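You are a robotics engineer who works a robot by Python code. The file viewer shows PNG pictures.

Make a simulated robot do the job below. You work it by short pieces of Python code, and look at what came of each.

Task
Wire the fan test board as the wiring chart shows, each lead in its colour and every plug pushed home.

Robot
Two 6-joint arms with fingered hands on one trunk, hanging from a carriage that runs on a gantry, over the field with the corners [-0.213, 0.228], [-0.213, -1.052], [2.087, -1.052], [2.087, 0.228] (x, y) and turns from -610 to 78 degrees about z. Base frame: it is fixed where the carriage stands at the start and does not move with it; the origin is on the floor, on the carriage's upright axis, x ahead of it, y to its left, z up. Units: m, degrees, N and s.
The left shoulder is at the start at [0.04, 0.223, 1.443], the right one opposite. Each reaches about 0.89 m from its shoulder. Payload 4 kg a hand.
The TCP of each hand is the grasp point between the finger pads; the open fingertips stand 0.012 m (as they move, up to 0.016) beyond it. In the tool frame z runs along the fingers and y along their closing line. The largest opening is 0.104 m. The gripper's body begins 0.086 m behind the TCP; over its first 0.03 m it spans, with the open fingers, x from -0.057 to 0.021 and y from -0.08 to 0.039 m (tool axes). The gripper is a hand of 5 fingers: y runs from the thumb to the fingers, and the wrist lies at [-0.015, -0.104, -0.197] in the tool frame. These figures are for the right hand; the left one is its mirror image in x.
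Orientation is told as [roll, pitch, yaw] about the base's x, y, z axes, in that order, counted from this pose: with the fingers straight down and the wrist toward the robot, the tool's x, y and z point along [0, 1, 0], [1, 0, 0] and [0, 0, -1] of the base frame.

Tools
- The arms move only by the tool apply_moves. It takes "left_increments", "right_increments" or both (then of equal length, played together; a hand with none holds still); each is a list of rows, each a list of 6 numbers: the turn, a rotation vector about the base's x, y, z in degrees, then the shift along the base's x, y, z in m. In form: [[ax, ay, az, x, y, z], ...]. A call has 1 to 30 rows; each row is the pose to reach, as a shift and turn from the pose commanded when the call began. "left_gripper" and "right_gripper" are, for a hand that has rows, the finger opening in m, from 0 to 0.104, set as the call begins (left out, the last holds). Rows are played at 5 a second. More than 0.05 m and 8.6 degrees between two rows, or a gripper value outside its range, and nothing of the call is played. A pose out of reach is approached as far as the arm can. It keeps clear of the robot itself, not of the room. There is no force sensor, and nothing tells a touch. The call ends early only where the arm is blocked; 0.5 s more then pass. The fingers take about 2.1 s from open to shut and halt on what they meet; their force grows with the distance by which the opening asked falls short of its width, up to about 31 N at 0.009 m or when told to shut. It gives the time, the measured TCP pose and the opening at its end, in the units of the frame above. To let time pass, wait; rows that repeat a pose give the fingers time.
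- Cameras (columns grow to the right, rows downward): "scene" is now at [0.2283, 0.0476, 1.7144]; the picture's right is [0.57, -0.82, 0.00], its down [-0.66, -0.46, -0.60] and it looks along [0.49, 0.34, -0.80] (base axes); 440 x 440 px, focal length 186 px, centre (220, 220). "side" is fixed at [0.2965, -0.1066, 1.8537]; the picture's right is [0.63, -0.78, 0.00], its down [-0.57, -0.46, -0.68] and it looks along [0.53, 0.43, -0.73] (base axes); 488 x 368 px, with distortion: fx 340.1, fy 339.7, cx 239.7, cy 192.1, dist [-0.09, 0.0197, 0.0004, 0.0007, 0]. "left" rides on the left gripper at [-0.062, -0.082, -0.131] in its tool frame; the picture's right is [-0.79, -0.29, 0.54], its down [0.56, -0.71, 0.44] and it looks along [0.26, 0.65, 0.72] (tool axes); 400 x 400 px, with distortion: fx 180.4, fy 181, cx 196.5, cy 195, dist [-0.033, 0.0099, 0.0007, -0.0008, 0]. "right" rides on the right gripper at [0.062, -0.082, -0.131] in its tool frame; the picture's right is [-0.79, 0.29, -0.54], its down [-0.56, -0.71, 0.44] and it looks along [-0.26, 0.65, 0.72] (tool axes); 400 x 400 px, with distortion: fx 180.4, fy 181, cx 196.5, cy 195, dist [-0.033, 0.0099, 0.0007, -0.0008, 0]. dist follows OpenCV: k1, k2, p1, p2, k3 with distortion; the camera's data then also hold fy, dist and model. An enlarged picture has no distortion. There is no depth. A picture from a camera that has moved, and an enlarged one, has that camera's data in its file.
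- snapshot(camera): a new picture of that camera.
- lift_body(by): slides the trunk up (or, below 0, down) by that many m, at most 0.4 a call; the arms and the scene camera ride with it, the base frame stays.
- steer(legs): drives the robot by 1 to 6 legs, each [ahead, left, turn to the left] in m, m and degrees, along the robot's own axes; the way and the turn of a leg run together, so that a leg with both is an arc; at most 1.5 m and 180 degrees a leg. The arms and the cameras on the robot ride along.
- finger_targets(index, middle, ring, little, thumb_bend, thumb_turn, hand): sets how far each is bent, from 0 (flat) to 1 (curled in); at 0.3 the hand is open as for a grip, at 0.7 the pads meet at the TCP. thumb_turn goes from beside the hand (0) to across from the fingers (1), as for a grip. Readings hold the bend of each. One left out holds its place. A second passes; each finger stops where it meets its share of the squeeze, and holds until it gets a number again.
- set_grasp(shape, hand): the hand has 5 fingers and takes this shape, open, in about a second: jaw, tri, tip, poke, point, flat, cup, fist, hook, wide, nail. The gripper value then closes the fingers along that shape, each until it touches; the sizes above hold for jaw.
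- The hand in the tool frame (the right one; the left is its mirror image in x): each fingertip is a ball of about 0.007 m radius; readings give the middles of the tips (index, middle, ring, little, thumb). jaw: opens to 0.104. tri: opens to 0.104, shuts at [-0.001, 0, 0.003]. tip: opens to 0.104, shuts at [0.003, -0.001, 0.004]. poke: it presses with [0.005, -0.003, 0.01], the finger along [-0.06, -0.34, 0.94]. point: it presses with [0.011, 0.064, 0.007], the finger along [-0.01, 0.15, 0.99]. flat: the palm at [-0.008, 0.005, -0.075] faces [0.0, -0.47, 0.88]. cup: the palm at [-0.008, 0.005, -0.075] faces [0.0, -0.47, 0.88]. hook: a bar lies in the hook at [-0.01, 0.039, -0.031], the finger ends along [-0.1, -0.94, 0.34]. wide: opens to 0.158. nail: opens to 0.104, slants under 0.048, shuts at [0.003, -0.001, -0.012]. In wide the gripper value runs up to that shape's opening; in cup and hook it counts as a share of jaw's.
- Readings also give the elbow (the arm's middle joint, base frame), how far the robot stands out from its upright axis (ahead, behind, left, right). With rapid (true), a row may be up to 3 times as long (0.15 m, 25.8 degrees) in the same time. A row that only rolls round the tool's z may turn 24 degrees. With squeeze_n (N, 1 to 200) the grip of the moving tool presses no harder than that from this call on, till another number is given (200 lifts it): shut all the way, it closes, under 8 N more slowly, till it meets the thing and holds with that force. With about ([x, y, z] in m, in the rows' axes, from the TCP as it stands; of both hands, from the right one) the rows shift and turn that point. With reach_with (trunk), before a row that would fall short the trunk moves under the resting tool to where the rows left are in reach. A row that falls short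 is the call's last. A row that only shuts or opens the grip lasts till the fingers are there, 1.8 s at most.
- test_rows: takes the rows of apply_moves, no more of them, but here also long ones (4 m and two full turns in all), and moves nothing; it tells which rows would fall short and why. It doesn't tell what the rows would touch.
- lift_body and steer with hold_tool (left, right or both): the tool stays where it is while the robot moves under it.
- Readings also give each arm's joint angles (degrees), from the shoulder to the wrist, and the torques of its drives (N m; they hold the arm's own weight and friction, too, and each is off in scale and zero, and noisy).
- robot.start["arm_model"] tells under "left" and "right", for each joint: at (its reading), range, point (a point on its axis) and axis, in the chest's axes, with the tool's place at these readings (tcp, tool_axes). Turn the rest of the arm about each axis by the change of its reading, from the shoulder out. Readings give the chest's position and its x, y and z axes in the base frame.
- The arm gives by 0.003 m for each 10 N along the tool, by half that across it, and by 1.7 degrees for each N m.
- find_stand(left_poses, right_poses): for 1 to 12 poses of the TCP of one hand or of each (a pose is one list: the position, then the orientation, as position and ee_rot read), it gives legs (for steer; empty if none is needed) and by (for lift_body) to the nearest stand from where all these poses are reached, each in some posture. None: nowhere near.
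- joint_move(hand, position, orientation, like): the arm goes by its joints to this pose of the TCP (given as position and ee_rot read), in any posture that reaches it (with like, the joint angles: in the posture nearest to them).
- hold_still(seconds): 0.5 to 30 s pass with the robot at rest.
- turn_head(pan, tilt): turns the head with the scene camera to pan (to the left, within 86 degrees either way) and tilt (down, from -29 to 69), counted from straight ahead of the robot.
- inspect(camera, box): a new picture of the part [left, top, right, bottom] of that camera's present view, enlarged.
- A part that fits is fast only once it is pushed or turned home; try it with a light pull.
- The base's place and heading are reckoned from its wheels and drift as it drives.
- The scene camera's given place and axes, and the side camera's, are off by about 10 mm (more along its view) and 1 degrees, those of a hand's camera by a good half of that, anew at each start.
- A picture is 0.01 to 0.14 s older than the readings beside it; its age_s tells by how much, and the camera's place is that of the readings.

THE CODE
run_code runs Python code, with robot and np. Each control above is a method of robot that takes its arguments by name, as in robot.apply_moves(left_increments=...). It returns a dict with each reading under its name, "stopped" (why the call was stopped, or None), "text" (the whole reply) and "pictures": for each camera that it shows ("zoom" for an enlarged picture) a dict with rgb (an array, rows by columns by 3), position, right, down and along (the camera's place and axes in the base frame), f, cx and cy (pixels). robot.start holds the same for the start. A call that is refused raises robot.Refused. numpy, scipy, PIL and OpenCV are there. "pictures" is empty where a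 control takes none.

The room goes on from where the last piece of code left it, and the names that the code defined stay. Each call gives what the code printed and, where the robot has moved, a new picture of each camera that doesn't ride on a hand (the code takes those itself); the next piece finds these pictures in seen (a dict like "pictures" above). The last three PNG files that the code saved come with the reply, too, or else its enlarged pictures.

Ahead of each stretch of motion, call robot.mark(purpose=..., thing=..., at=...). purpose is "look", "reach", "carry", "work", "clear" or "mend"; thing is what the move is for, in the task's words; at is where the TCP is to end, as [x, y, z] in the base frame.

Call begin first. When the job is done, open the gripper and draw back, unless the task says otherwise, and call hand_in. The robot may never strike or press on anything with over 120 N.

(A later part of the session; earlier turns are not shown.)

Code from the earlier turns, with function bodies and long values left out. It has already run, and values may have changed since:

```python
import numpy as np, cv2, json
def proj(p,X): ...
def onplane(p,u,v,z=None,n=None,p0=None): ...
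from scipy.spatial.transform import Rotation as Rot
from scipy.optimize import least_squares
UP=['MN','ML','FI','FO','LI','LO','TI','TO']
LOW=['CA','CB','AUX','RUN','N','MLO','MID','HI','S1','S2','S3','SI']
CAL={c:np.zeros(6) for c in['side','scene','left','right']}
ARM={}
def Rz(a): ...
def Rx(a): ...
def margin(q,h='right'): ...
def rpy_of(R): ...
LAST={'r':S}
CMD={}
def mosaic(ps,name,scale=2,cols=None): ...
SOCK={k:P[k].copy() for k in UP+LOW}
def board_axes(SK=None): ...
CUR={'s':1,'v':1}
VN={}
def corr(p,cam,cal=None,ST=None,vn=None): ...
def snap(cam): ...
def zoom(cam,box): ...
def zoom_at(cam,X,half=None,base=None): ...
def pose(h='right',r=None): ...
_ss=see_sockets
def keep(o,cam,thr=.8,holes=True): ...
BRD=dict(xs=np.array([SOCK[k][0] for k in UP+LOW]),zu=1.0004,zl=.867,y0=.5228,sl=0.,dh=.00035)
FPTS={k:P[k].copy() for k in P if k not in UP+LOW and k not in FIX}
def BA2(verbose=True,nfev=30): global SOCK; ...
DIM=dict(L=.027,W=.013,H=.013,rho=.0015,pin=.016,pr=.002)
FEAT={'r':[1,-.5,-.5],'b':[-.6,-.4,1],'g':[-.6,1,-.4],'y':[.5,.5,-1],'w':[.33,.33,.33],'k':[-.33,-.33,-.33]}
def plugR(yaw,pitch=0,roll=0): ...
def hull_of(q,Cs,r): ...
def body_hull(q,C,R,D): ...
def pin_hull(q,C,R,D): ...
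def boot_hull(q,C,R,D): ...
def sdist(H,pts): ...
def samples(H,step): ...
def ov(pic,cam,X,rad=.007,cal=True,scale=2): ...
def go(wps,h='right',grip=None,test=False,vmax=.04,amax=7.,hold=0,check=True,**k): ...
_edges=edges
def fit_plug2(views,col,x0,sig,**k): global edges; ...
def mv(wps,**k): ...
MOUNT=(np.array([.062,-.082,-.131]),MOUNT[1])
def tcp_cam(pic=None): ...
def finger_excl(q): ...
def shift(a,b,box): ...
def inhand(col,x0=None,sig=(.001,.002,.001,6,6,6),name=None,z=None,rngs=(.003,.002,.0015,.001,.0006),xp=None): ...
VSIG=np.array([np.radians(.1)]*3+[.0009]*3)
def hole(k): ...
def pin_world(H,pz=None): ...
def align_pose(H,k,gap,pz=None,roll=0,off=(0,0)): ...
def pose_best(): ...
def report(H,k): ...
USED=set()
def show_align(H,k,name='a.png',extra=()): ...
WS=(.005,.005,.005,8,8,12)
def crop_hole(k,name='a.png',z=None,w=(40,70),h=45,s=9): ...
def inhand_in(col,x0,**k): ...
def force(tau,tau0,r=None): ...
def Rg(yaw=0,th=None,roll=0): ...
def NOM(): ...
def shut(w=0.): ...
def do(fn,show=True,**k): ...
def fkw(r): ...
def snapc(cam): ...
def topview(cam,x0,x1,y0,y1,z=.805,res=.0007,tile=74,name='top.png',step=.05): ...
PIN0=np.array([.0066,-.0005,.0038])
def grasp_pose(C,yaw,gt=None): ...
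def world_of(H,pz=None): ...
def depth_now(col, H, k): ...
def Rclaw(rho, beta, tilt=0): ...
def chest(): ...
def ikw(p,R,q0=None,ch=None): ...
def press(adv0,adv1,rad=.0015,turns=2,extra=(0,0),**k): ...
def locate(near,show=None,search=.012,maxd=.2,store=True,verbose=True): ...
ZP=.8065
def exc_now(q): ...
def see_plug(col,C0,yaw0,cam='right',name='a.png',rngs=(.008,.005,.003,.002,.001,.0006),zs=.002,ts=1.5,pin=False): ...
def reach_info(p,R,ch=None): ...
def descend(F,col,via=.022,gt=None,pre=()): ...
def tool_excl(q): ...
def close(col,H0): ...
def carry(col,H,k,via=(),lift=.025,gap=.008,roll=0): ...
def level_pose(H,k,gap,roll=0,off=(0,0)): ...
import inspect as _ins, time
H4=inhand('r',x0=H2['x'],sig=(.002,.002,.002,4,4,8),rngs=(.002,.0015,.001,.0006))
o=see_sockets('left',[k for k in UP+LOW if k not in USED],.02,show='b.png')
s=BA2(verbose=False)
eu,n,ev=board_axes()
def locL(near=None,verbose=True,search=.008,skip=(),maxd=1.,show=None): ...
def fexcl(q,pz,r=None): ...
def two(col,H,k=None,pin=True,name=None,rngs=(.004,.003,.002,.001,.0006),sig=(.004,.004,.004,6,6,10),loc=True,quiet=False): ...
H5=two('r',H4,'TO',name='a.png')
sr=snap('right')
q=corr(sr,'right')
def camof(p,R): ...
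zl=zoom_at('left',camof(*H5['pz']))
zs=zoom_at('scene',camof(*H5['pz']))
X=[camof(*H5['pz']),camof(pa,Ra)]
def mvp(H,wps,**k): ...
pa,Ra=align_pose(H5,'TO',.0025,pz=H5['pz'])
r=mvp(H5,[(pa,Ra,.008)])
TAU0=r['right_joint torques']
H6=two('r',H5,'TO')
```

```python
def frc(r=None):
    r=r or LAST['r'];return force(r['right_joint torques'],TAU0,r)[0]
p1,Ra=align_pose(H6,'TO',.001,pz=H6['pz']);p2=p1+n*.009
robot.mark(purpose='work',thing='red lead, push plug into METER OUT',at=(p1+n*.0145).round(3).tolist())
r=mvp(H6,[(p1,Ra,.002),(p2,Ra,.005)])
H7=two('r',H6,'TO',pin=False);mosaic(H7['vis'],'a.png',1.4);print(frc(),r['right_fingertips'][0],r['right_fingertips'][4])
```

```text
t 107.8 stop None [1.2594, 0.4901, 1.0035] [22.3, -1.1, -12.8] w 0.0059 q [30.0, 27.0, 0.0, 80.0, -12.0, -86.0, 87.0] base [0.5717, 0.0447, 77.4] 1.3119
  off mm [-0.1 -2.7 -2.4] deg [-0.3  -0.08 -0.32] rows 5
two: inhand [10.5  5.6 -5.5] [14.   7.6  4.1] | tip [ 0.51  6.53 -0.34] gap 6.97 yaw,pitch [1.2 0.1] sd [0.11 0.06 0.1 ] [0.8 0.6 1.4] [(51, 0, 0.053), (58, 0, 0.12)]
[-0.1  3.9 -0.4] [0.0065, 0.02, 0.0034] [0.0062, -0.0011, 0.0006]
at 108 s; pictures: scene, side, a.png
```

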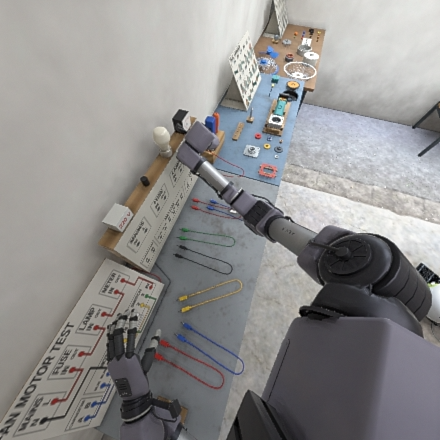

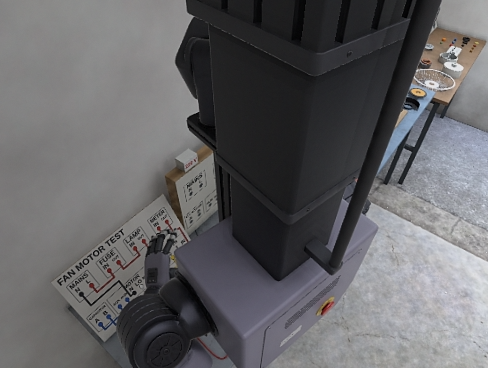

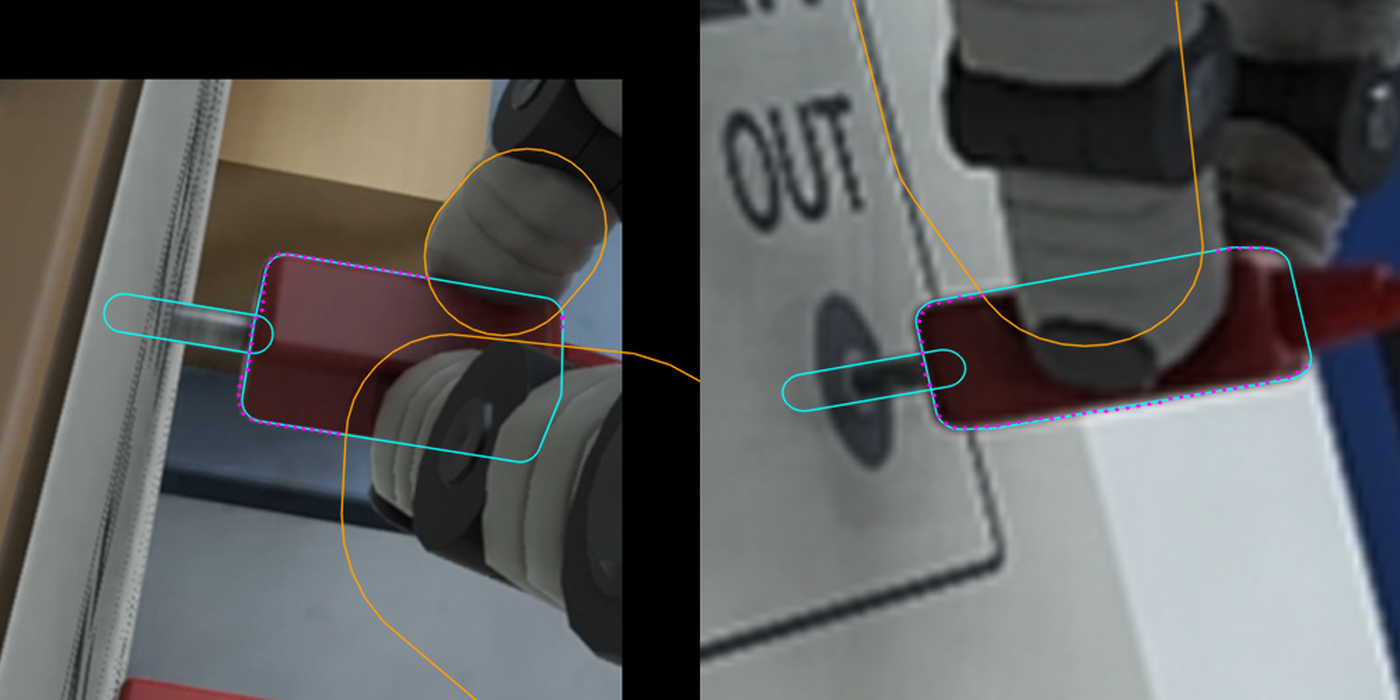

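```python
def fit3(views,col,x0,sig,pin,excl,rngs,vs,k=None,D=None):
    # views: [(pic,cam)], vs: sd of each view's place; k: socket whose hole the pin passes through
    D=D or DIM;nv=len(views);x=np.r_[x0,np.zeros(3*nv)];xp=x.copy();sg=np.r_[sig,np.repeat(vs,3)];xs_=np.r_[[.001]*3,[3]*3,[.001]*3*nv]
    Q=[corr(p,c) for p,c in views];IM=[np.asarray(p['rgb']).astype(float) for p,c in views];EX=[excl(q) if excl else [] for q in Q];off=lambda z,i:z[6+3*i:9+3*i]
    for rg_ in rngs:
        C,R=x[:3],plugR(*x[3:6]);E=[]
        for i,(q,im) in enumerate(zip(Q,IM)):
            Ci=C-off(x,i);sc=q['f']/((Ci-q['position'])@q['along']);Hb=body_hull(q,Ci,R,D);p,nn=samples(Hb,max(1.5,.0008*sc));kk=sdist(boot_hull(q,Ci,R,D),p)>0
            for Hx in EX[i]: kk&=sdist(Hx,p)>0
            eb=edge_col(im,col,p[kk],nn[kk],max(2,rg_*sc));ep=np.zeros((0,2))
            if pin and rg_<=.0011:
                p,nn=samples(pin_hull(q,Ci,R,D),max(1.5,.0006*sc));kk=sdist(Hb,p)>2
                for Hx in EX[i]: kk&=sdist(Hx,p)>0
                ep=_edges(im.transpose(2,0,1),p[kk],nn[kk],max(2,rg_*sc),False,1.5)
            E.append((eb,ep,sc))
        def f(z):
            C,R=z[:3],plugR(*z[3:6]);res=[np.zeros(0)]
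            for i,(q,(eb,ep,sc)) in enumerate(zip(Q,E)):
                s_=max(.5 if sc>3 else .35,rg_*sc/5)
                if len(eb):res.append(sdist(body_hull(q,C-off(z,i),R,D),eb)/s_)
                if len(ep):res.append(sdist(pin_hull(q,C-off(z,i),R,D),ep)/s_/1.5)
            r=np.concatenate(res);r=np.sign(r)*np.sqrt(2*np.log1p(r*r/2))*.6;ex=[]
            if k: X=C+R[:,1]*((hole(k)-C)@n)/(R[:,1]@n)-hole(k);ex=[X@eu/.0002,X@ev/.0002]
            return np.r_[r,(z-xp)/sg,ex]
        z0=x;s=least_squares(lambda u:f(z0+u*xs_),np.zeros(len(z0)),max_nfev=15);x=z0+s.x*xs_
    C,R=x[:3],plugR(*x[3:6]);vis=[];rr=[]
    for i,(q,im,(eb,ep,sc)) in enumerate(zip(Q,IM,E)):
        Ci=C-off(x,i);c=proj(q,Ci+R[:,1]*.005)[0];hw=int(.032*sc);kx=500/(2*hw);M=np.array([[kx,0,250-kx*(c[0]-.5)-.5],[0,kx,250-kx*(c[1]-.5)-.5]]);v=cv2.warpAffine(im.astype('uint8'),M,(500,500),flags=cv2.INTER_CUBIC)
        tf=lambda P_:np.round(((P_-c)*kx+249.5)*16).astype('int32')
        for H in(body_hull(q,Ci,R,D),)+((pin_hull(q,Ci,R,D),) if pin else()): cv2.polylines(v,[tf(H)],True,(0,255,255),1,cv2.LINE_AA,4)
        for Hx in EX[i]: cv2.polylines(v,[tf(Hx)],True,(255,160,0),1,cv2.LINE_AA,4)
        for e in np.vstack([eb,ep]): cv2.circle(v,tuple(int(a) for a in tf(e)),14,(255,0,255),-1,cv2.LINE_AA,4)
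        vis.append(v[70:430]);rr.append((len(eb),len(ep),round(float(np.median(np.abs(sdist(body_hull(q,Ci,R,D),eb)))/sc*1000),2) if len(eb) else None))
    cov=np.linalg.inv(s.jac.T@s.jac)*np.outer(xs_,xs_)
    return dict(x=x[:6],C=C,R=R,vis=vis,rr=rr,sd=np.sqrt(np.diag(cov))[:6],tip=C+R[:,1]*(D['L']/2+D['pin']),off=x[6:].reshape(-1,3))
def edge_col(im,col,p,nn,rng):
    if not len(p): return np.zeros((0,2))
    if col=='w' : return _edges(im.transpose(2,0,1),p,nn,rng,False,1.5) if rng<=5 else _edges(im@np.array(FEAT[col]),p,nn,rng,True,1.5)
    F=im@np.array(FEAT[col])
    if col in'rbgy' and rng>5: F=60*np.tanh(np.maximum(F,0)/25)
    return _edges(F,p,nn,rng,True,2.)
def fexcl2(q,pz):
    ex=fexcl(q,pz);c=q['position']
    if c[1]>.519 and c[2]>1.1:
        uv=proj(q,np.array([[x,y,1.1] for x in(c[0]-.005,c[0]+.12) for y in(.5238,.55)]));ex.append(uv[cv2.convexHull((uv*64).astype('float32'),returnPoints=False).ravel()])
    return ex
def two(col,H,k,inh=False,rngs=(.004,.003,.002,.001,.0006),sig=(.004,.004,.004,6,6,8),quiet=False,pin=None):
    cy=(SOCK[k]-corr(snap('right'),'right')['position'])@n;ns=0
    if cy>.018:
        o=locate(SOCK[k],search=.012,verbose=False,store=False);ns=sum(d['sd']>.87 for d in o.values())
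    base=locL(verbose=False)
    zr=zoom('right',[140,199,207,266]);pz=tcp_cam(zr);p,R=pz;C=p+R@H['C'];e=Rot.from_matrix(R@H['R']).as_euler('ZXY',degrees=True);zl=zoom_at('left',C,base=base)
    F=fit3([(zr,'right'),(zl,'left')],col,np.r_[C,e],sig,(not inh) if pin is None else pin,lambda q:fexcl2(q,pz),rngs,[.0002 if ns>1 else .0004 if ns else .0012,.0001],k if inh else None)
    p=p+F['off'][0];G=dict(C=R.T@(F['C']-p),R=R.T@F['R'],tip=R.T@(F['tip']-p),W=F,vis=F['vis'],z=zr,zl=zl,pz=(p,R),cam=cy)
    G['x']=np.r_[NOM().T@(G['C']-PIN0),Rot.from_matrix(NOM().T@G['R']).as_euler('ZXY',degrees=True)]
    B=np.array([eu,n,ev]);a=B@F['R'][:,1];G['d']=B@(F['tip']-hole(k));G['ang']=np.degrees([-np.arctan2(a[0],a[1]),np.arcsin(a[2])]);G['gap']=-(F['C']+F['R'][:,1]*DIM['L']/2-hole(k))@n
    if not quiet: print(' inhand',(G['x'][:3]*1000).round(1),G['x'][3:].round(1),'| tip',(G['d']*1000).round(1),'GAP %.1f'%(G['gap']*1000),'ang',G['ang'].round(1),'sd',F['sd'][3:5].round(1),F['rr'],'off',(F['off'][0]*1000).round(1),'cam %.0f'%(cy*1000),'ns',ns,'F',frc())
    return G
H7=two('r',H7,'TO',inh=True)
def push(H,k,adv,dyaw=0.,dx=0.,dz=0.,gain=1.,sp=.005):
    p,R=H['pz'];ax=H['W']['R'][:,1];v=np.cross(ax,n)*gain;Rr=Rz(dyaw)@Rot.from_rotvec(v).as_matrix();piv=hole(k)+n*.003
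    return mvp(H,[(piv+Rr@(p-piv)+n*adv+eu*dx+ev*dz,Rr@R,sp)])
r=push(H7,'TO',.009,dyaw=-1.,dz=.0005)
H8=two('r',H7,'TO',inh=True);mosaic(H8['vis'],'a.png',1.4)
```

```text
inhand [10.3  5.6 -5.2] [14.3  8.1  4.1] | tip [-0.1  6.3 -0.1] GAP 7.2 ang [1.4 0.6] sd [0.8 0.4] [(51, 0, 0.04), (57, 0, 0.14)] off [-0.3 -0.3 -0.2] cam 4 ns 0 F [-0.1  3.9 -0.4]
t 109.0 stop None [1.2583, 0.4966, 1.0045] [21.8, -1.6, -15.2] w 0.0058 q [32.0, 25.0, 0.0, 77.0, -15.0, -86.0, 88.0] base [0.5717, 0.0446, 77.4] 1.3116
  off mm [-0.2 -5.  -2.1] deg [-0.27 -0.29 -0.11] rows 4
 inhand [10.3  3.2 -4.7] [17.8  8.6  2.4] | tip [-0.3  8.8 -0. ] GAP 4.7 ang [2.5 0.4] sd [1.  0.5] [(13, 0, 0.03), (57, 0, 0.16)] off [-1.2  0.1 -0.7] cam -7 ns 0 F [ 0.  10.9 -1.2]
at 109 s; pictures: scene, side, a.png
```

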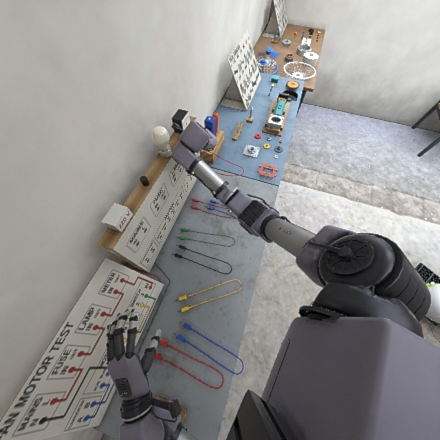

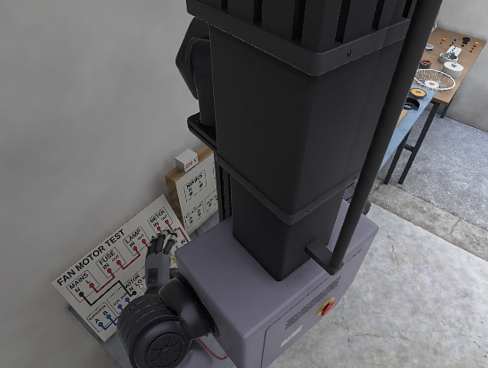

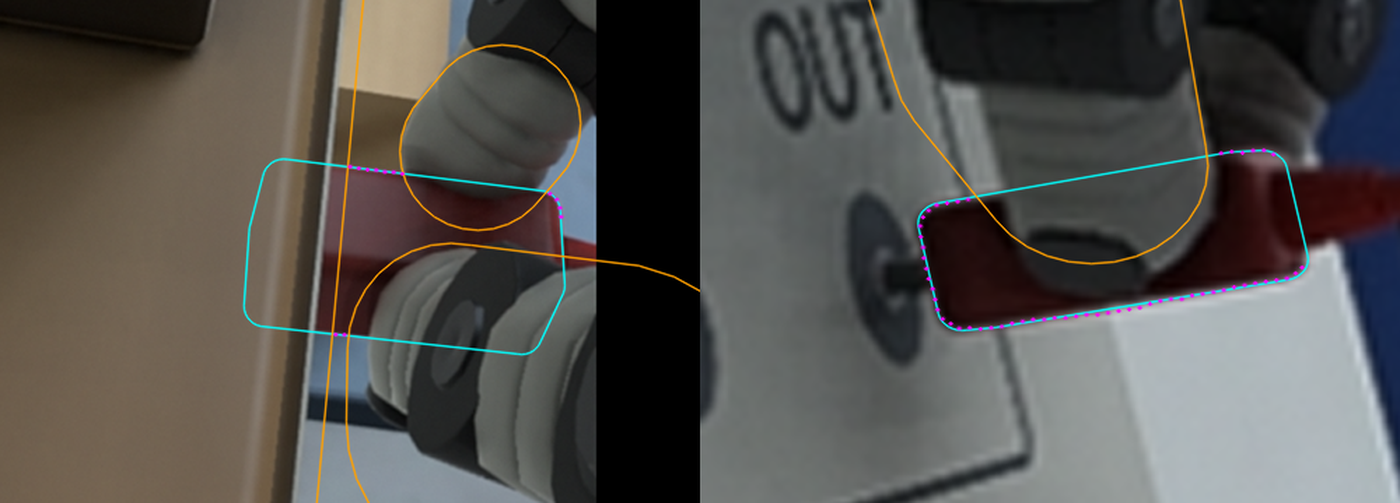

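```python
r=push(H8,'TO',.0005,gain=.6,dx=-.0022)
H9=two('r',H8,'TO',inh=True);mosaic(H9['vis'],'a.png',1.4);print(r['right_fingertips'][0],r['right_fingertips'][4],r['right_bend'])
```

```text
t 109.9 stop None [1.2559, 0.4972, 1.005] [21.5, -2.0, -16.8] w 0.0058 q [33.0, 24.0, 0.0, 76.0, -17.0, -87.0, 89.0] base [0.5717, 0.0447, 77.4] 1.3116
  off mm [-1.5 -1.  -0.2] deg [-0.24 -0.37 -0.2 ] rows 3
 inhand [11.7  3.  -5.5] [14.7  6.5  2.8] | tip [ 0.4  9.4 -0.3] GAP 4.1 ang [-2.2 -2.1] sd [2.3 0.5] [(5, 0, 0.03), (56, 0, 0.14)] off [0.1 0.1 0.1] cam -12 ns 0 F [-2.8 10.5 -0.3]
[0.0065, 0.02, 0.0034] [0.0029, -0.0008, 0.001] [0.59, 1.0, 1.0, 1.0, 0.72, 1.0]
at 110 s; pictures: scene, side, a.png
```

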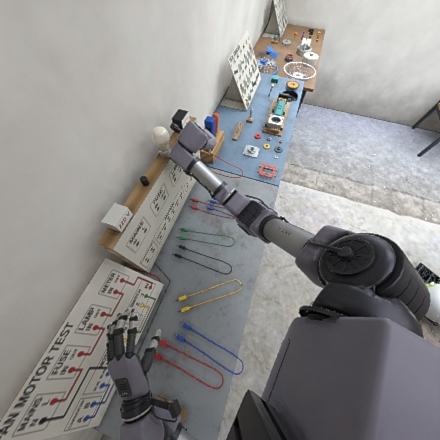

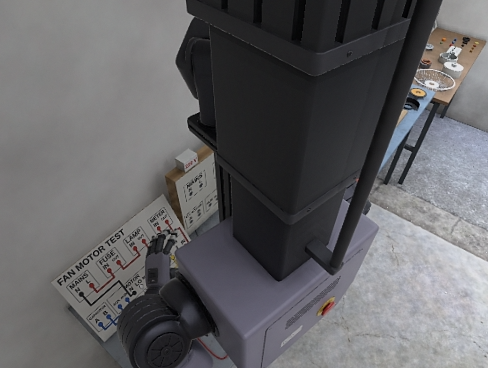

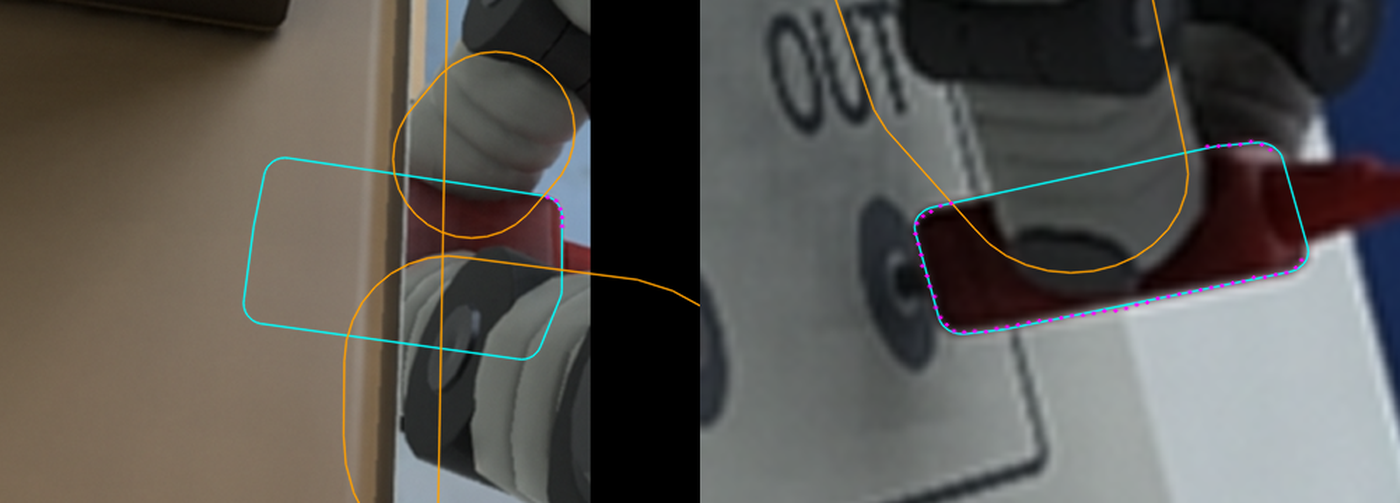

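```python
p,R=H9['pz'];piv=hole('TO')+n*.003;Rr=Rx(2.5)
r=mvp(H9,[(piv+Rr@(p-piv)+n*.001+eu*.0005-ev*.0008,Rr@R,.003)])
H10=two('r',H9,'TO',inh=True);mosaic(H10['vis'],'a.png',1.4);print(r['right_fingertips'][0],r['right_fingertips'][4],r['right_bend'])
```

```text
t 110.8 stop None [1.2557, 0.501, 1.0036] [23.6, -0.8, -16.7] w 0.0058 q [32.0, 24.0, 0.0, 77.0, -15.0, -86.0, 91.0] base [0.5717, 0.0447, 77.4] 1.3116
  off mm [-2.1  1.1 -1.1] deg [-0.27  0.41  0.1 ] rows 3
 inhand [11.9  3.3 -4.4] [11.7  7.1  0.6] | tip [ 1.  11.8  0.1] GAP 1.7 ang [-5.1  0.8] sd [2.5 0.5] [(5, 0, 0.02), (55, 0, 0.16)] off [ 0.2 -0.1  0.2] cam -7 ns 0 F [-2.1  6.9 -0.3]
[0.0065, 0.02, 0.0034] [0.0029, -0.0008, 0.001] [0.59, 1.0, 1.0, 1.0, 0.72, 1.0]
at 111 s; pictures: scene, side, a.png
```

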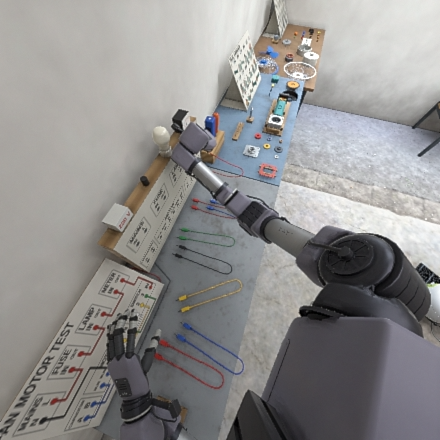

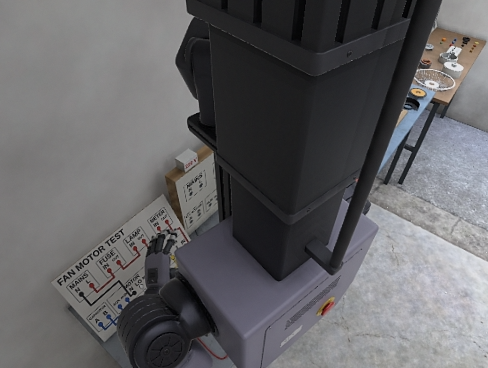

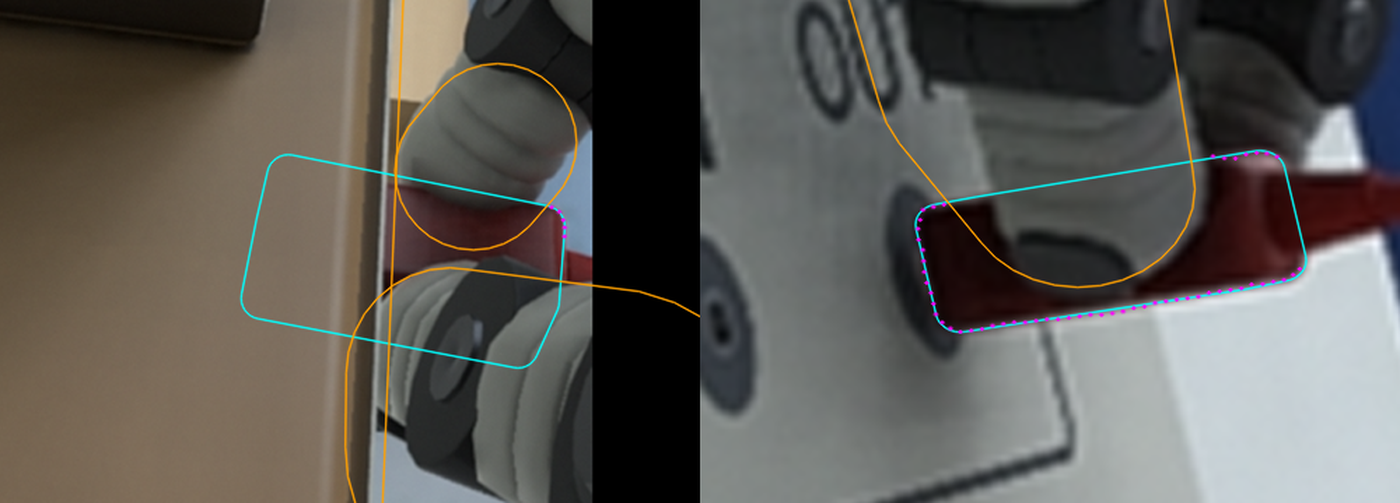

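```python
r=mvp(H10,[(H10['pz'][0]+n*.004-ev*.0003,H10['pz'][1],.003)])
H11=two('r',H10,'TO',inh=True);mosaic(H11['vis'],'a.png',1.4);print(r['right_fingertips'][0],r['right_fingertips'][4],r['right_bend'])
```

```text
t 111.5 stop None [1.2587, 0.5018, 1.003] [23.6, -0.9, -16.7] w 0.0058 q [32.0, 24.0, 0.0, 76.0, -16.0, -86.0, 91.0] base [0.5717, 0.0446, 77.4] 1.3117
  off mm [ 2.3 -3.1 -1.3] deg [-0.08 -0.07 -0.01] rows 3
 inhand [11.1  2.7 -4.3] [17.1  7.8 -0.8] | tip [-0.  13.6  0.3] GAP -0.1 ang [0.2 1.5] sd [2.6 0.5] [(4, 0, 0.02), (56, 0, 0.08)] off [-0.3 -0.1 -0.2] cam -9 ns 0 F [-0.1 12.  -2.6]
[0.0065, 0.02, 0.0034] [0.0029, -0.0008, 0.001] [0.59, 1.0, 1.0, 1.0, 0.72, 1.0]
at 112 s; pictures: scene, side, a.png
```

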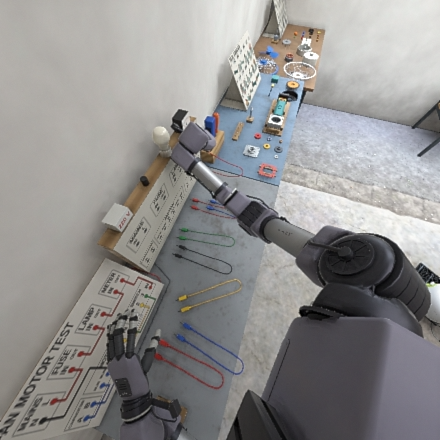

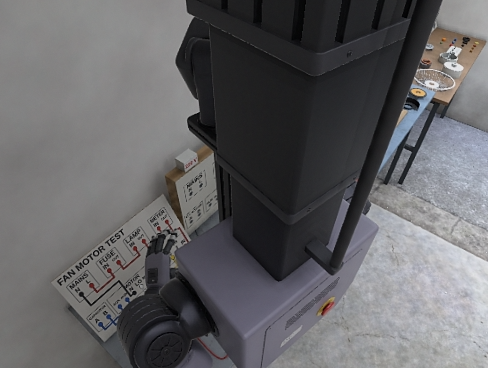

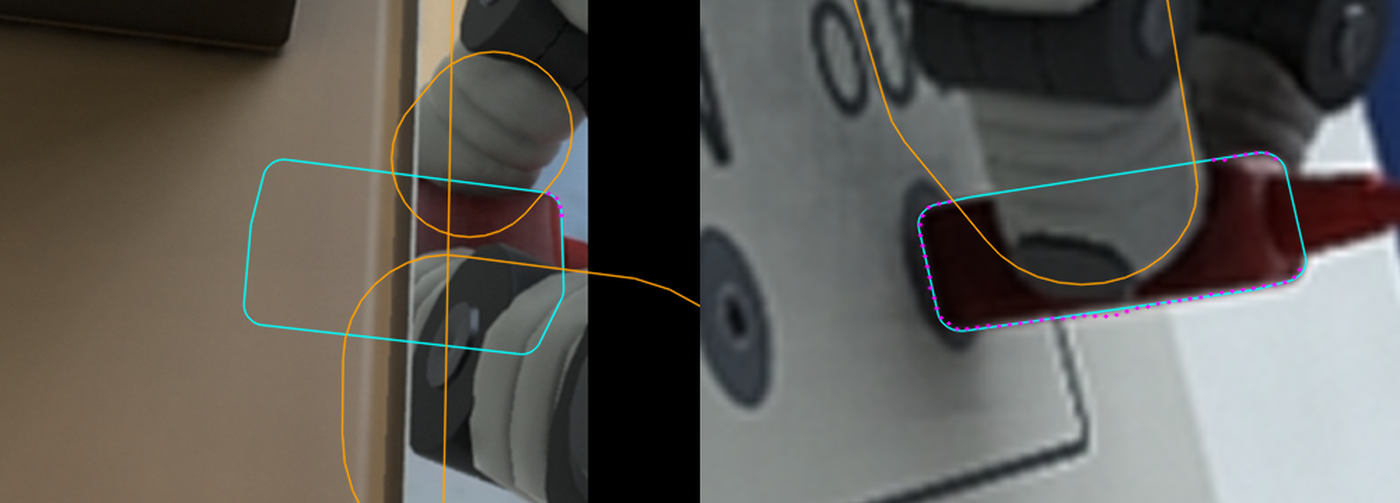

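```python
robot.mark(purpose='work',thing='red lead, light pull on the plug in METER OUT',at=(H11['pz'][0]-n*.005).round(3).tolist())
p,R=H11['pz'];piv=hole('TO');Rr=Rz(2.5)
r=mvp(H11,[(piv+Rr@(p-piv)-n*.0125+ev*.001,Rr@R,.006)])
H12=two('r',H11,'TO',inh=True);mosaic(H12['vis'],'a.png',1.4);print(r['right_fingertips'][0],r['right_fingertips'][4],r['right_bend'])
```

```text
t 112.5 stop None [1.2567, 0.4982, 1.005] [24.3, -0.8, -14.2] w 0.0059 q [30.0, 26.0, 0.0, 80.0, -13.0, -85.0, 90.0] base [0.5717, 0.0449, 77.4] 1.3117
  off mm [-3.   8.3 -0.2] deg [ 0.6  -0.18  0.05] rows 4
 inhand [10.8  5.2 -4.2] [12.6  6.7  1.2] | tip [ 0.3 13.6  0.2] GAP -0.2 ang [-1.5  1.1] sd [0.9 0.5] [(28, 0, 0.01), (57, 0, 0.15)] off [ 0.6  0.  -0. ] cam -0 ns 0 F [-3.  -5.   1.7]
[0.0065, 0.02, 0.0034] [0.0054, 0.0, 0.0007] [0.59, 1.0, 1.0, 1.0, 0.72, 1.0]
at 113 s; pictures: scene, side, a.png
```

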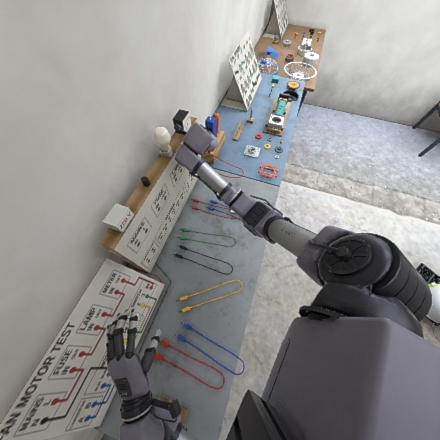

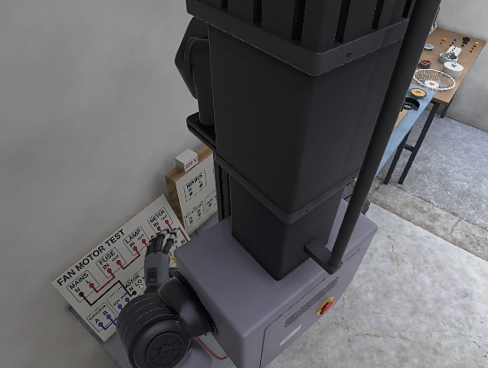

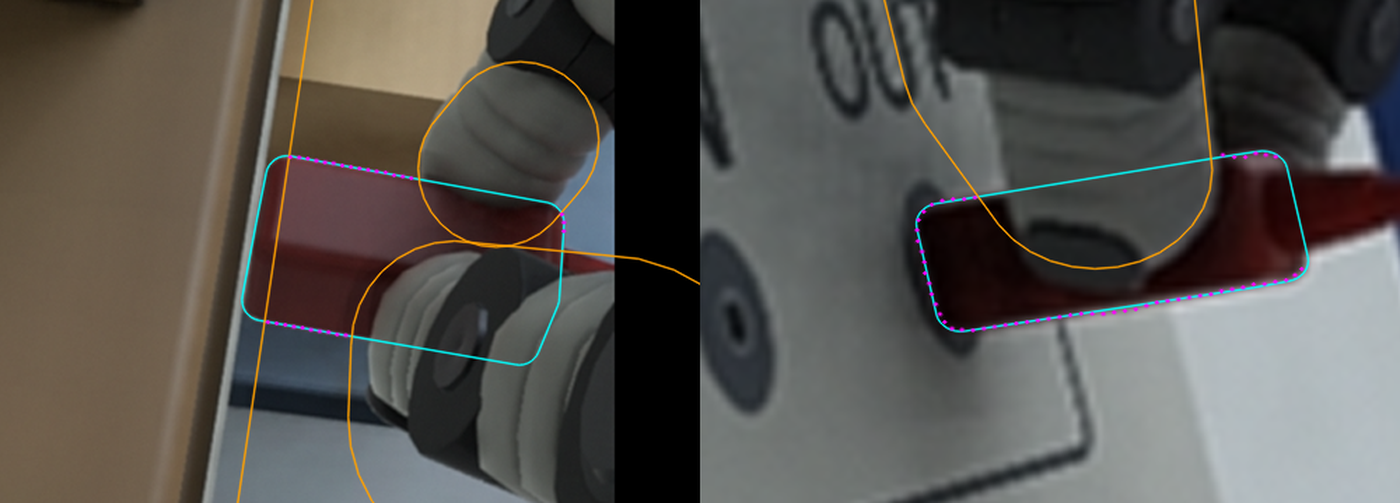

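```python
USED.add('TO');TH=35
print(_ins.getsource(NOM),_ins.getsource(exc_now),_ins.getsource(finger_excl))
Cw=FPTS['p_w1'].copy();pg,Rn=grasp_pose(Cw,0);pa=pg-Rn[:,2]*.045
for P_ in(pg,pa): print(reach_info(P_,Rn))
pa2,Ra2=hole('MLO')-n*.02,Rg(-8);print(reach_info(pa2,Ra2))
for z in(1.0,1.1,1.15): print(z,reach_info(np.array([1.09,.33,z]),Rg(0)),reach_info(np.array([1.0,.36,z]),Rg(0)))
for X in([1.10,.16,.81],[.88,.16,.81],[1.2,.16,1.1],[1.0,.16,1.1]): print(X,[reach_info(np.array(X),Rg(y)) for y in(60,90)])
```

```text
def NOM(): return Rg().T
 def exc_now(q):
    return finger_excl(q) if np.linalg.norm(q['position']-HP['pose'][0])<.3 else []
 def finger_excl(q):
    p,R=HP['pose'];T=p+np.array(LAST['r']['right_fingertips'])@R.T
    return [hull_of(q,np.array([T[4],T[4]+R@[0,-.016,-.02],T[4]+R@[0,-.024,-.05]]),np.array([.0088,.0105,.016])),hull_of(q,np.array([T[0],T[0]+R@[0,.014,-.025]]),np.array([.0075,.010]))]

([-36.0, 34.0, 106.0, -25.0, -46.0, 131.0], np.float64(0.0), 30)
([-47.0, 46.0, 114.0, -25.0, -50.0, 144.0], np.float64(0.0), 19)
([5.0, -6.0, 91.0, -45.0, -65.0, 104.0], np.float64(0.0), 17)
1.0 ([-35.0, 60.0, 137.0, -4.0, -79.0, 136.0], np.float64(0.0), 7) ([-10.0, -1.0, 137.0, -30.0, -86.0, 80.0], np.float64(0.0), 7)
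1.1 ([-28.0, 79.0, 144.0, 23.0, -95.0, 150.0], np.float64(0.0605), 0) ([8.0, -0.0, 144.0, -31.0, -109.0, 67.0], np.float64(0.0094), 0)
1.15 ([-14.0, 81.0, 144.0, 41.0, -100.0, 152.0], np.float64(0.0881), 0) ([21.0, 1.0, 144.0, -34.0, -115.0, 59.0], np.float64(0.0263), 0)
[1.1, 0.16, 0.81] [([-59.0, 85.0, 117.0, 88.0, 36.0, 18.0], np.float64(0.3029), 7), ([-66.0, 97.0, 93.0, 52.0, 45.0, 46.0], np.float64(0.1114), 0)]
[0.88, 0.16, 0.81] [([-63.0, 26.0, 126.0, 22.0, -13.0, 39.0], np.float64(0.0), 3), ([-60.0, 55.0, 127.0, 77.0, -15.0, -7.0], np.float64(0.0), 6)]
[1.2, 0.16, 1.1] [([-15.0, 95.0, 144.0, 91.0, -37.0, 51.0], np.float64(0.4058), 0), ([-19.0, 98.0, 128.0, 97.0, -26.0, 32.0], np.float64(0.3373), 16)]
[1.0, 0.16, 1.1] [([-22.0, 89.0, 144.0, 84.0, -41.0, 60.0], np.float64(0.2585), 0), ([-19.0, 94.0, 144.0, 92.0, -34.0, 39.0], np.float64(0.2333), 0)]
at 113 s; pictures: none, as the robot has not moved
```

```python
print(LAST['r']['trunk travel left (down, up)'],ARM['right']['rng'].T)
c0,hd=chest()
def ri(X,R,dz=0,base=None,q0=None):
    ch=(c0+[0,0,dz],hd) if base is None else (np.array([base[0],base[1],1.312+dz]),base[2])
    best=None
    for q_ in([q0] if q0 is not None else [[0,20,95,-25,-65,105]]):
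        q,e=ikw(np.array(X,float),R,q0=np.array(q_,float),ch=ch)
    return (round(margin(q)) if e<.001 else -round(e*1000)),q.round().astype(int).tolist()
for dz in(0,.05,.1,.15,.2):
    print(dz,[ri(X,R,dz)[0] for X,R in[([.966,.46,.81],Rg(8)),([.966,.42,1.0],Rg(8)),([.966,.42,1.1],Rg(8)),([1.1,.42,1.12],Rg(0)),([1.24,.40,1.1],Rg(0)),([1.24,.50,.868],Rg(-6)),([1.24,.50,.868],Rg(-6,roll=-15)),([1.24,.50,.868],Rg(-6,roll=15)),([1.125,.285,.815],Rg(0)),([1.125,.285,1.1],Rg(0)),([1.006,.5,.868],Rg(-6))]])
print(Rg(0,roll=15)@[0,0,-1])
```

```text
[-0.484, 0.316] [[ -66.  -23.    2. -164. -115. -172.]
 [ 170.  147.  144.  164.  115.  172.]]
0 [17, 13, 6, 8, -65, 47, 41, 52, 33, -169, 17]
0.05 [19, 14, 9, 15, -41, 39, 33, 45, 33, -177, 18]
0.1 [20, 16, 13, 19, 34, 28, 22, 33, 25, -190, 19]
0.15 [21, 17, 14, 25, 41, 1, -70, 6, 17, -47, 21]
0.2 [3, 19, 16, 31, 48, -234, -75, -43, -49, 22, 22]
[ 0.21201215 -0.57357644  0.79124012]
at 113 s; pictures: none, as the robot has not moved
```

```python
def fg(i,t,turn=None):
    r=do('finger_targets',show=False,hand='right',index=i,thumb_bend=t,**({} if turn is None else {'thumb_turn':turn}));f=r['right_fingertips'];print('t',r['time'],r['right_bend'],f[0],f[4]);return r
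robot.mark(purpose='clear',thing='red lead, plug in METER OUT',at=(pose()[0]+[0,0,.1]).round(3).tolist())
fg(.53,.62,.942)
z1=zoom('right',[140,199,207,266])
r=do('lift_body',by=.10)
Cg=FPTS['p_g2'].copy();Cg[2]=ZP
GT=np.array([-.003,.005,-.0042])
pg,Rn=grasp_pose(Cg,8);pa=pg-Rn[:,2]*.04
robot.mark(purpose='reach',thing='green lead, right plug',at=pg.round(3).tolist())
p,R=pose()
r=mv([(np.array([1.17,.43,1.07]),Rg(0),.04),(pa-Rn[:,2]*.05,Rn,.04),(pa,Rn,.03)])
base=locL();F=see_plug('g',Cg,8,name=None)
mosaic([z1,F['vis'][0],zoom_at('left',hole('TO')-n*.02,base=base)],'a.png',1.2)
```

```text
t 113.7 [0.53, 1.0, 1.0, 1.0, 0.62, 0.95] [0.0072, 0.0306, 0.004] [0.0072, -0.0199, 0.0026]
t 115.5 stop None [1.257, 0.4956, 1.1036] [24.2, -0.8, -14.3] w 0.0334 q [30.0, 26.0, 0.0, 80.0, -12.0, -86.0, 90.0] base [0.5717, 0.0447, 77.4] 1.4074
t 118.4 stop None [0.9754, 0.4295, 0.8385] [34.8, 0.0, 7.9] w 0.0335 q [-10.0, -2.0, 0.0, 85.0, -44.0, -38.0, 106.0] base [0.5717, 0.0447, 77.4] 1.4074
  off mm [-0.6 -0.1 -4.3] deg [-0.2  -0.03 -0.11] rows 13
locL 14 rms px 0.13 [ 1.2  0.4 -1. ]
plug [0.965  0.4645 0.805 ] [10.  -0.1 -1. ] [(75, 0, 0.016)] sd [0.42 0.53 1.1 ]
at 118 s; pictures: scene, side, a.png
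```

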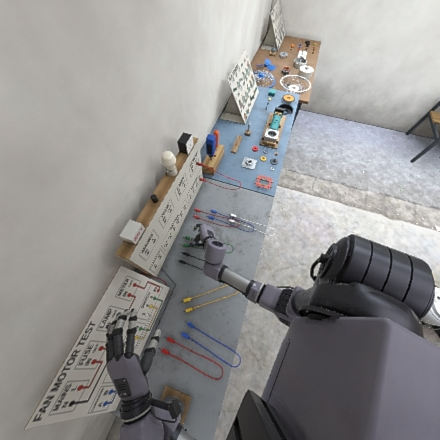

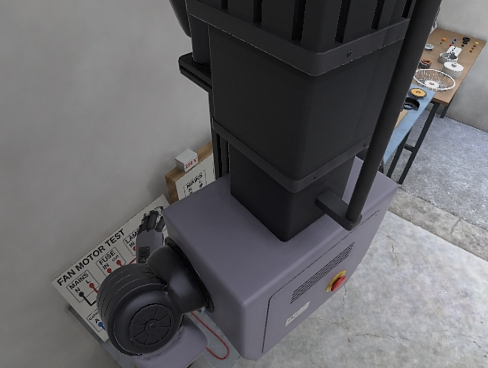

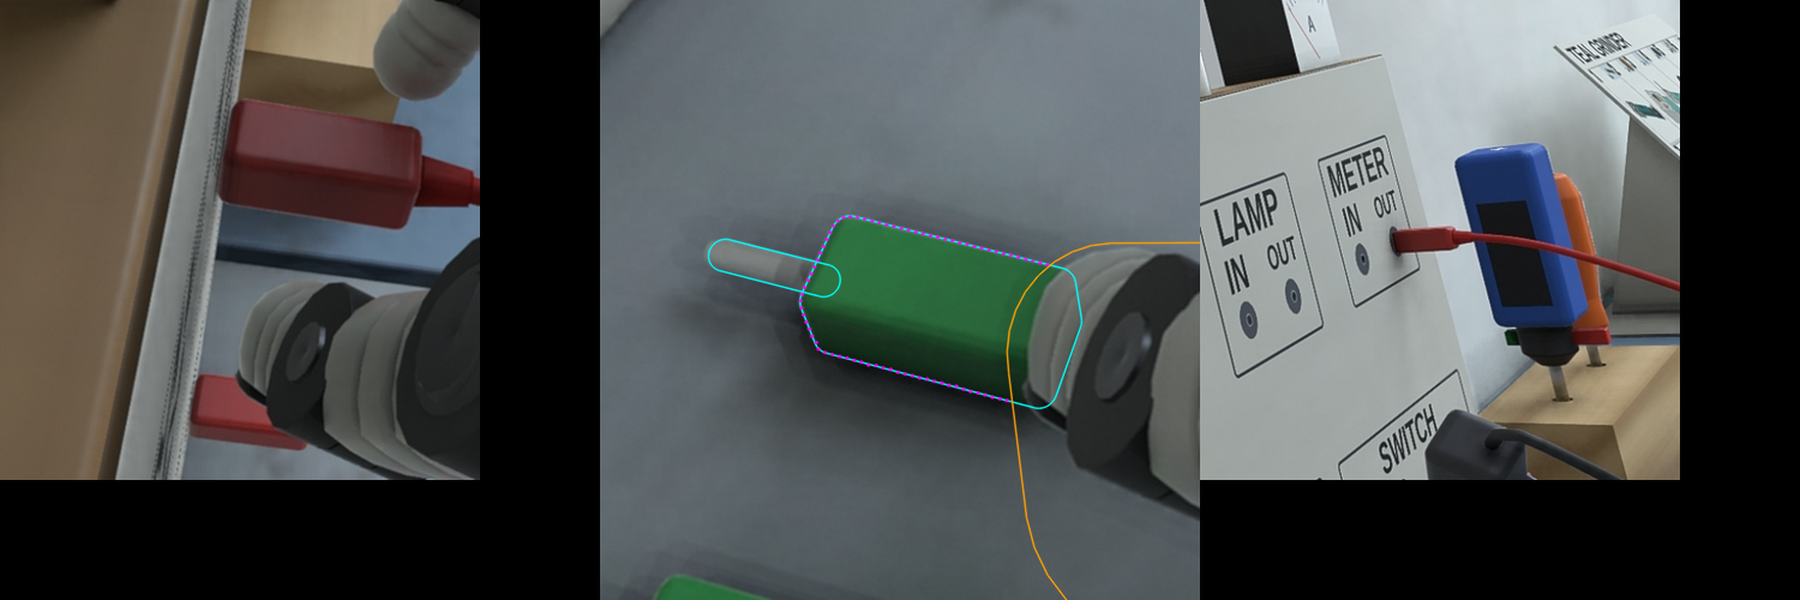

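```python
H=descend(F,'g',via=.018)
r=fg(.80,.72,.942);T=np.array(r['right_fingertips']);x0=H['x'].copy();x0[0]=(T[0,1]+T[4,1])/2+.001
Hg=inhand('g',x0=x0,sig=WS,rngs=(.004,.003,.002,.001,.0006))
TAU0=LAST['r']['right_joint torques']
Hg2=two('g',Hg,'N');mosaic(Hg2['vis'],'a.png',1.4)
```

```text
t 119.7 stop None [0.9731, 0.4526, 0.81] [34.8, -0.1, 10.1] w 0.0335 q [-5.0, -2.0, 0.0, 74.0, -48.0, -32.0, 112.0] base [0.5717, 0.0447, 77.4] 1.4074
  off mm [1.1 1.  1.5] deg [-0.18 -0.13  0.05] rows 4
inhand [-3.4   5.13 -5.52] [-0.3  0.5 -0.1] sd [0.37 0.21 0.63] [0.5 0.7 0.9] [(61, 40, 0.027)] tip [-3.27 32.44 -5.3 ]
t 120.9 [0.7, 1.0, 1.0, 1.0, 0.69, 0.97] [0.0067, 0.011, 0.0006] [0.0077, -0.0104, 0.0028]
inhand [ 3.01  2.98 -1.17] [4.8 1.7 8.5] sd [0.86 0.33 1.2 ] [1.5 2.  9.1] [(12, 29, 0.121)] tip [ 0.74 30.18 -0.37]
 inhand [ 8.1  4.  -4.5] [-10.   -0.2  -5.2] | tip [ 13.  -30.6 -57.6] GAP 44.1 ang [ 0.1 -0.3] sd [0.5 0.6] [(42, 37, 0.03), (38, 41, 0.03)] off [-0.  0. -0.] cam 111 ns 6 F [0. 0. 0.]
at 121 s; pictures: scene, side, a.png
```

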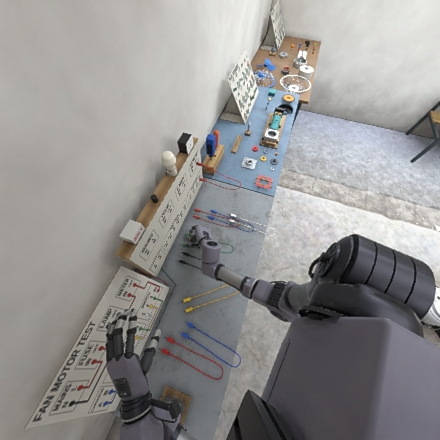

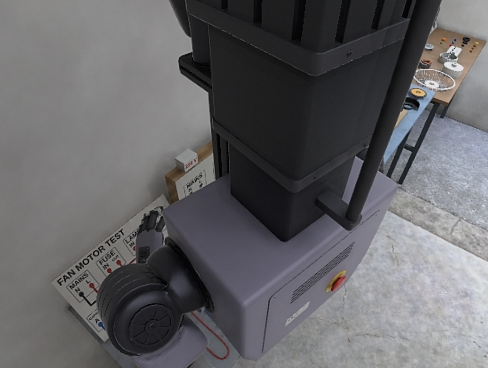

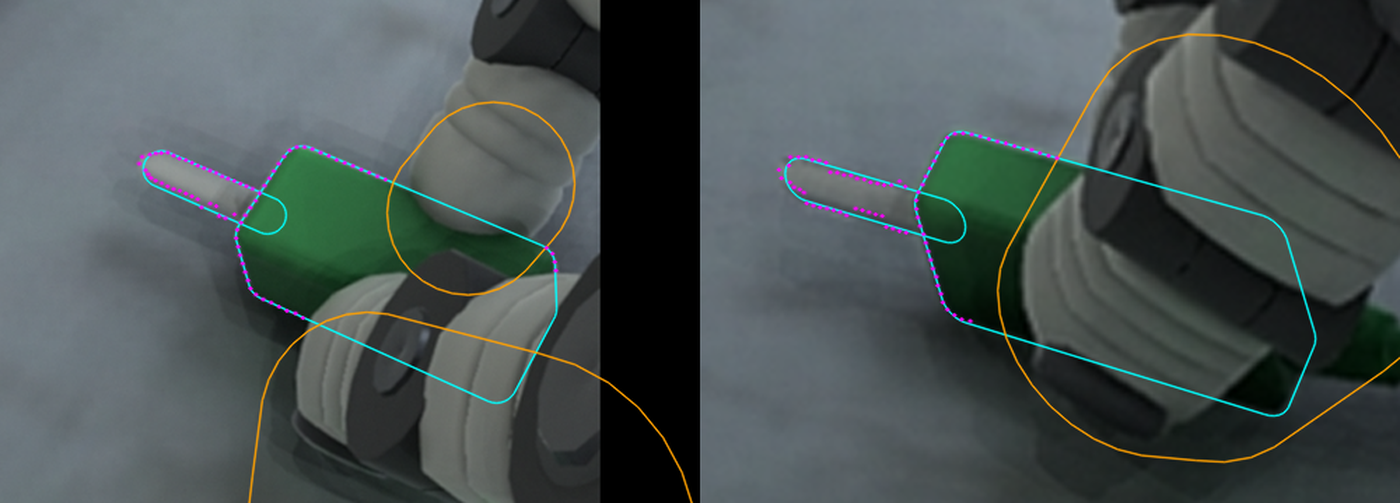

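```python
pS,RS=level_pose(Hg2,'S3',.008)
robot.mark(purpose='carry',thing='green lead, plug to SWITCH 3',at=pS.round(3).tolist())
p,R=Hg2['pz']
r=mvp(Hg2,[(p+[0,0,.025],R,.015),(np.array([.985,.41,1.10]),R,.04)])
print(r['right_bend'],r['right_fingertips'][0],r['right_fingertips'][4])
Hg3=inhand('g',x0=Hg2['x'],sig=WS)
ss=snap('scene');X=np.array([.96,.33,.9]);p_=corr(ss,'scene');u,v=proj(p_,X)[0]
zs=zoom('scene',[u-60,v-60,u+60,v+60]);sl=snap('left')
mosaic([zs,sl,Hg3['vis'][0]],'a.png',1.3)
```

```text
t 123.7 stop None [0.9855, 0.4072, 1.0996] [34.7, -0.1, 10.1] w 0.0056 q [-4.0, -2.0, 0.0, 133.0, -24.0, -84.0, 70.0] base [0.5717, 0.0447, 77.4] 1.4074
  off mm [-0.8 -1.7 -0.4] deg [-0.12  0.03 -0.05] rows 10
[0.7, 1.0, 1.0, 1.0, 0.71, 0.97] [0.0071, 0.012, 0.0006] [0.0087, -0.0087, 0.0028]
inhand [ 6.29  5.37 -4.58] [-15.7   4.5  -0.8] sd [1.01 0.55 1.55] [0.6 1.  1.9] [(42, 37, 0.031)] tip [13.66 31.58 -2.42]
at 126 s; pictures: scene, side, a.png
```

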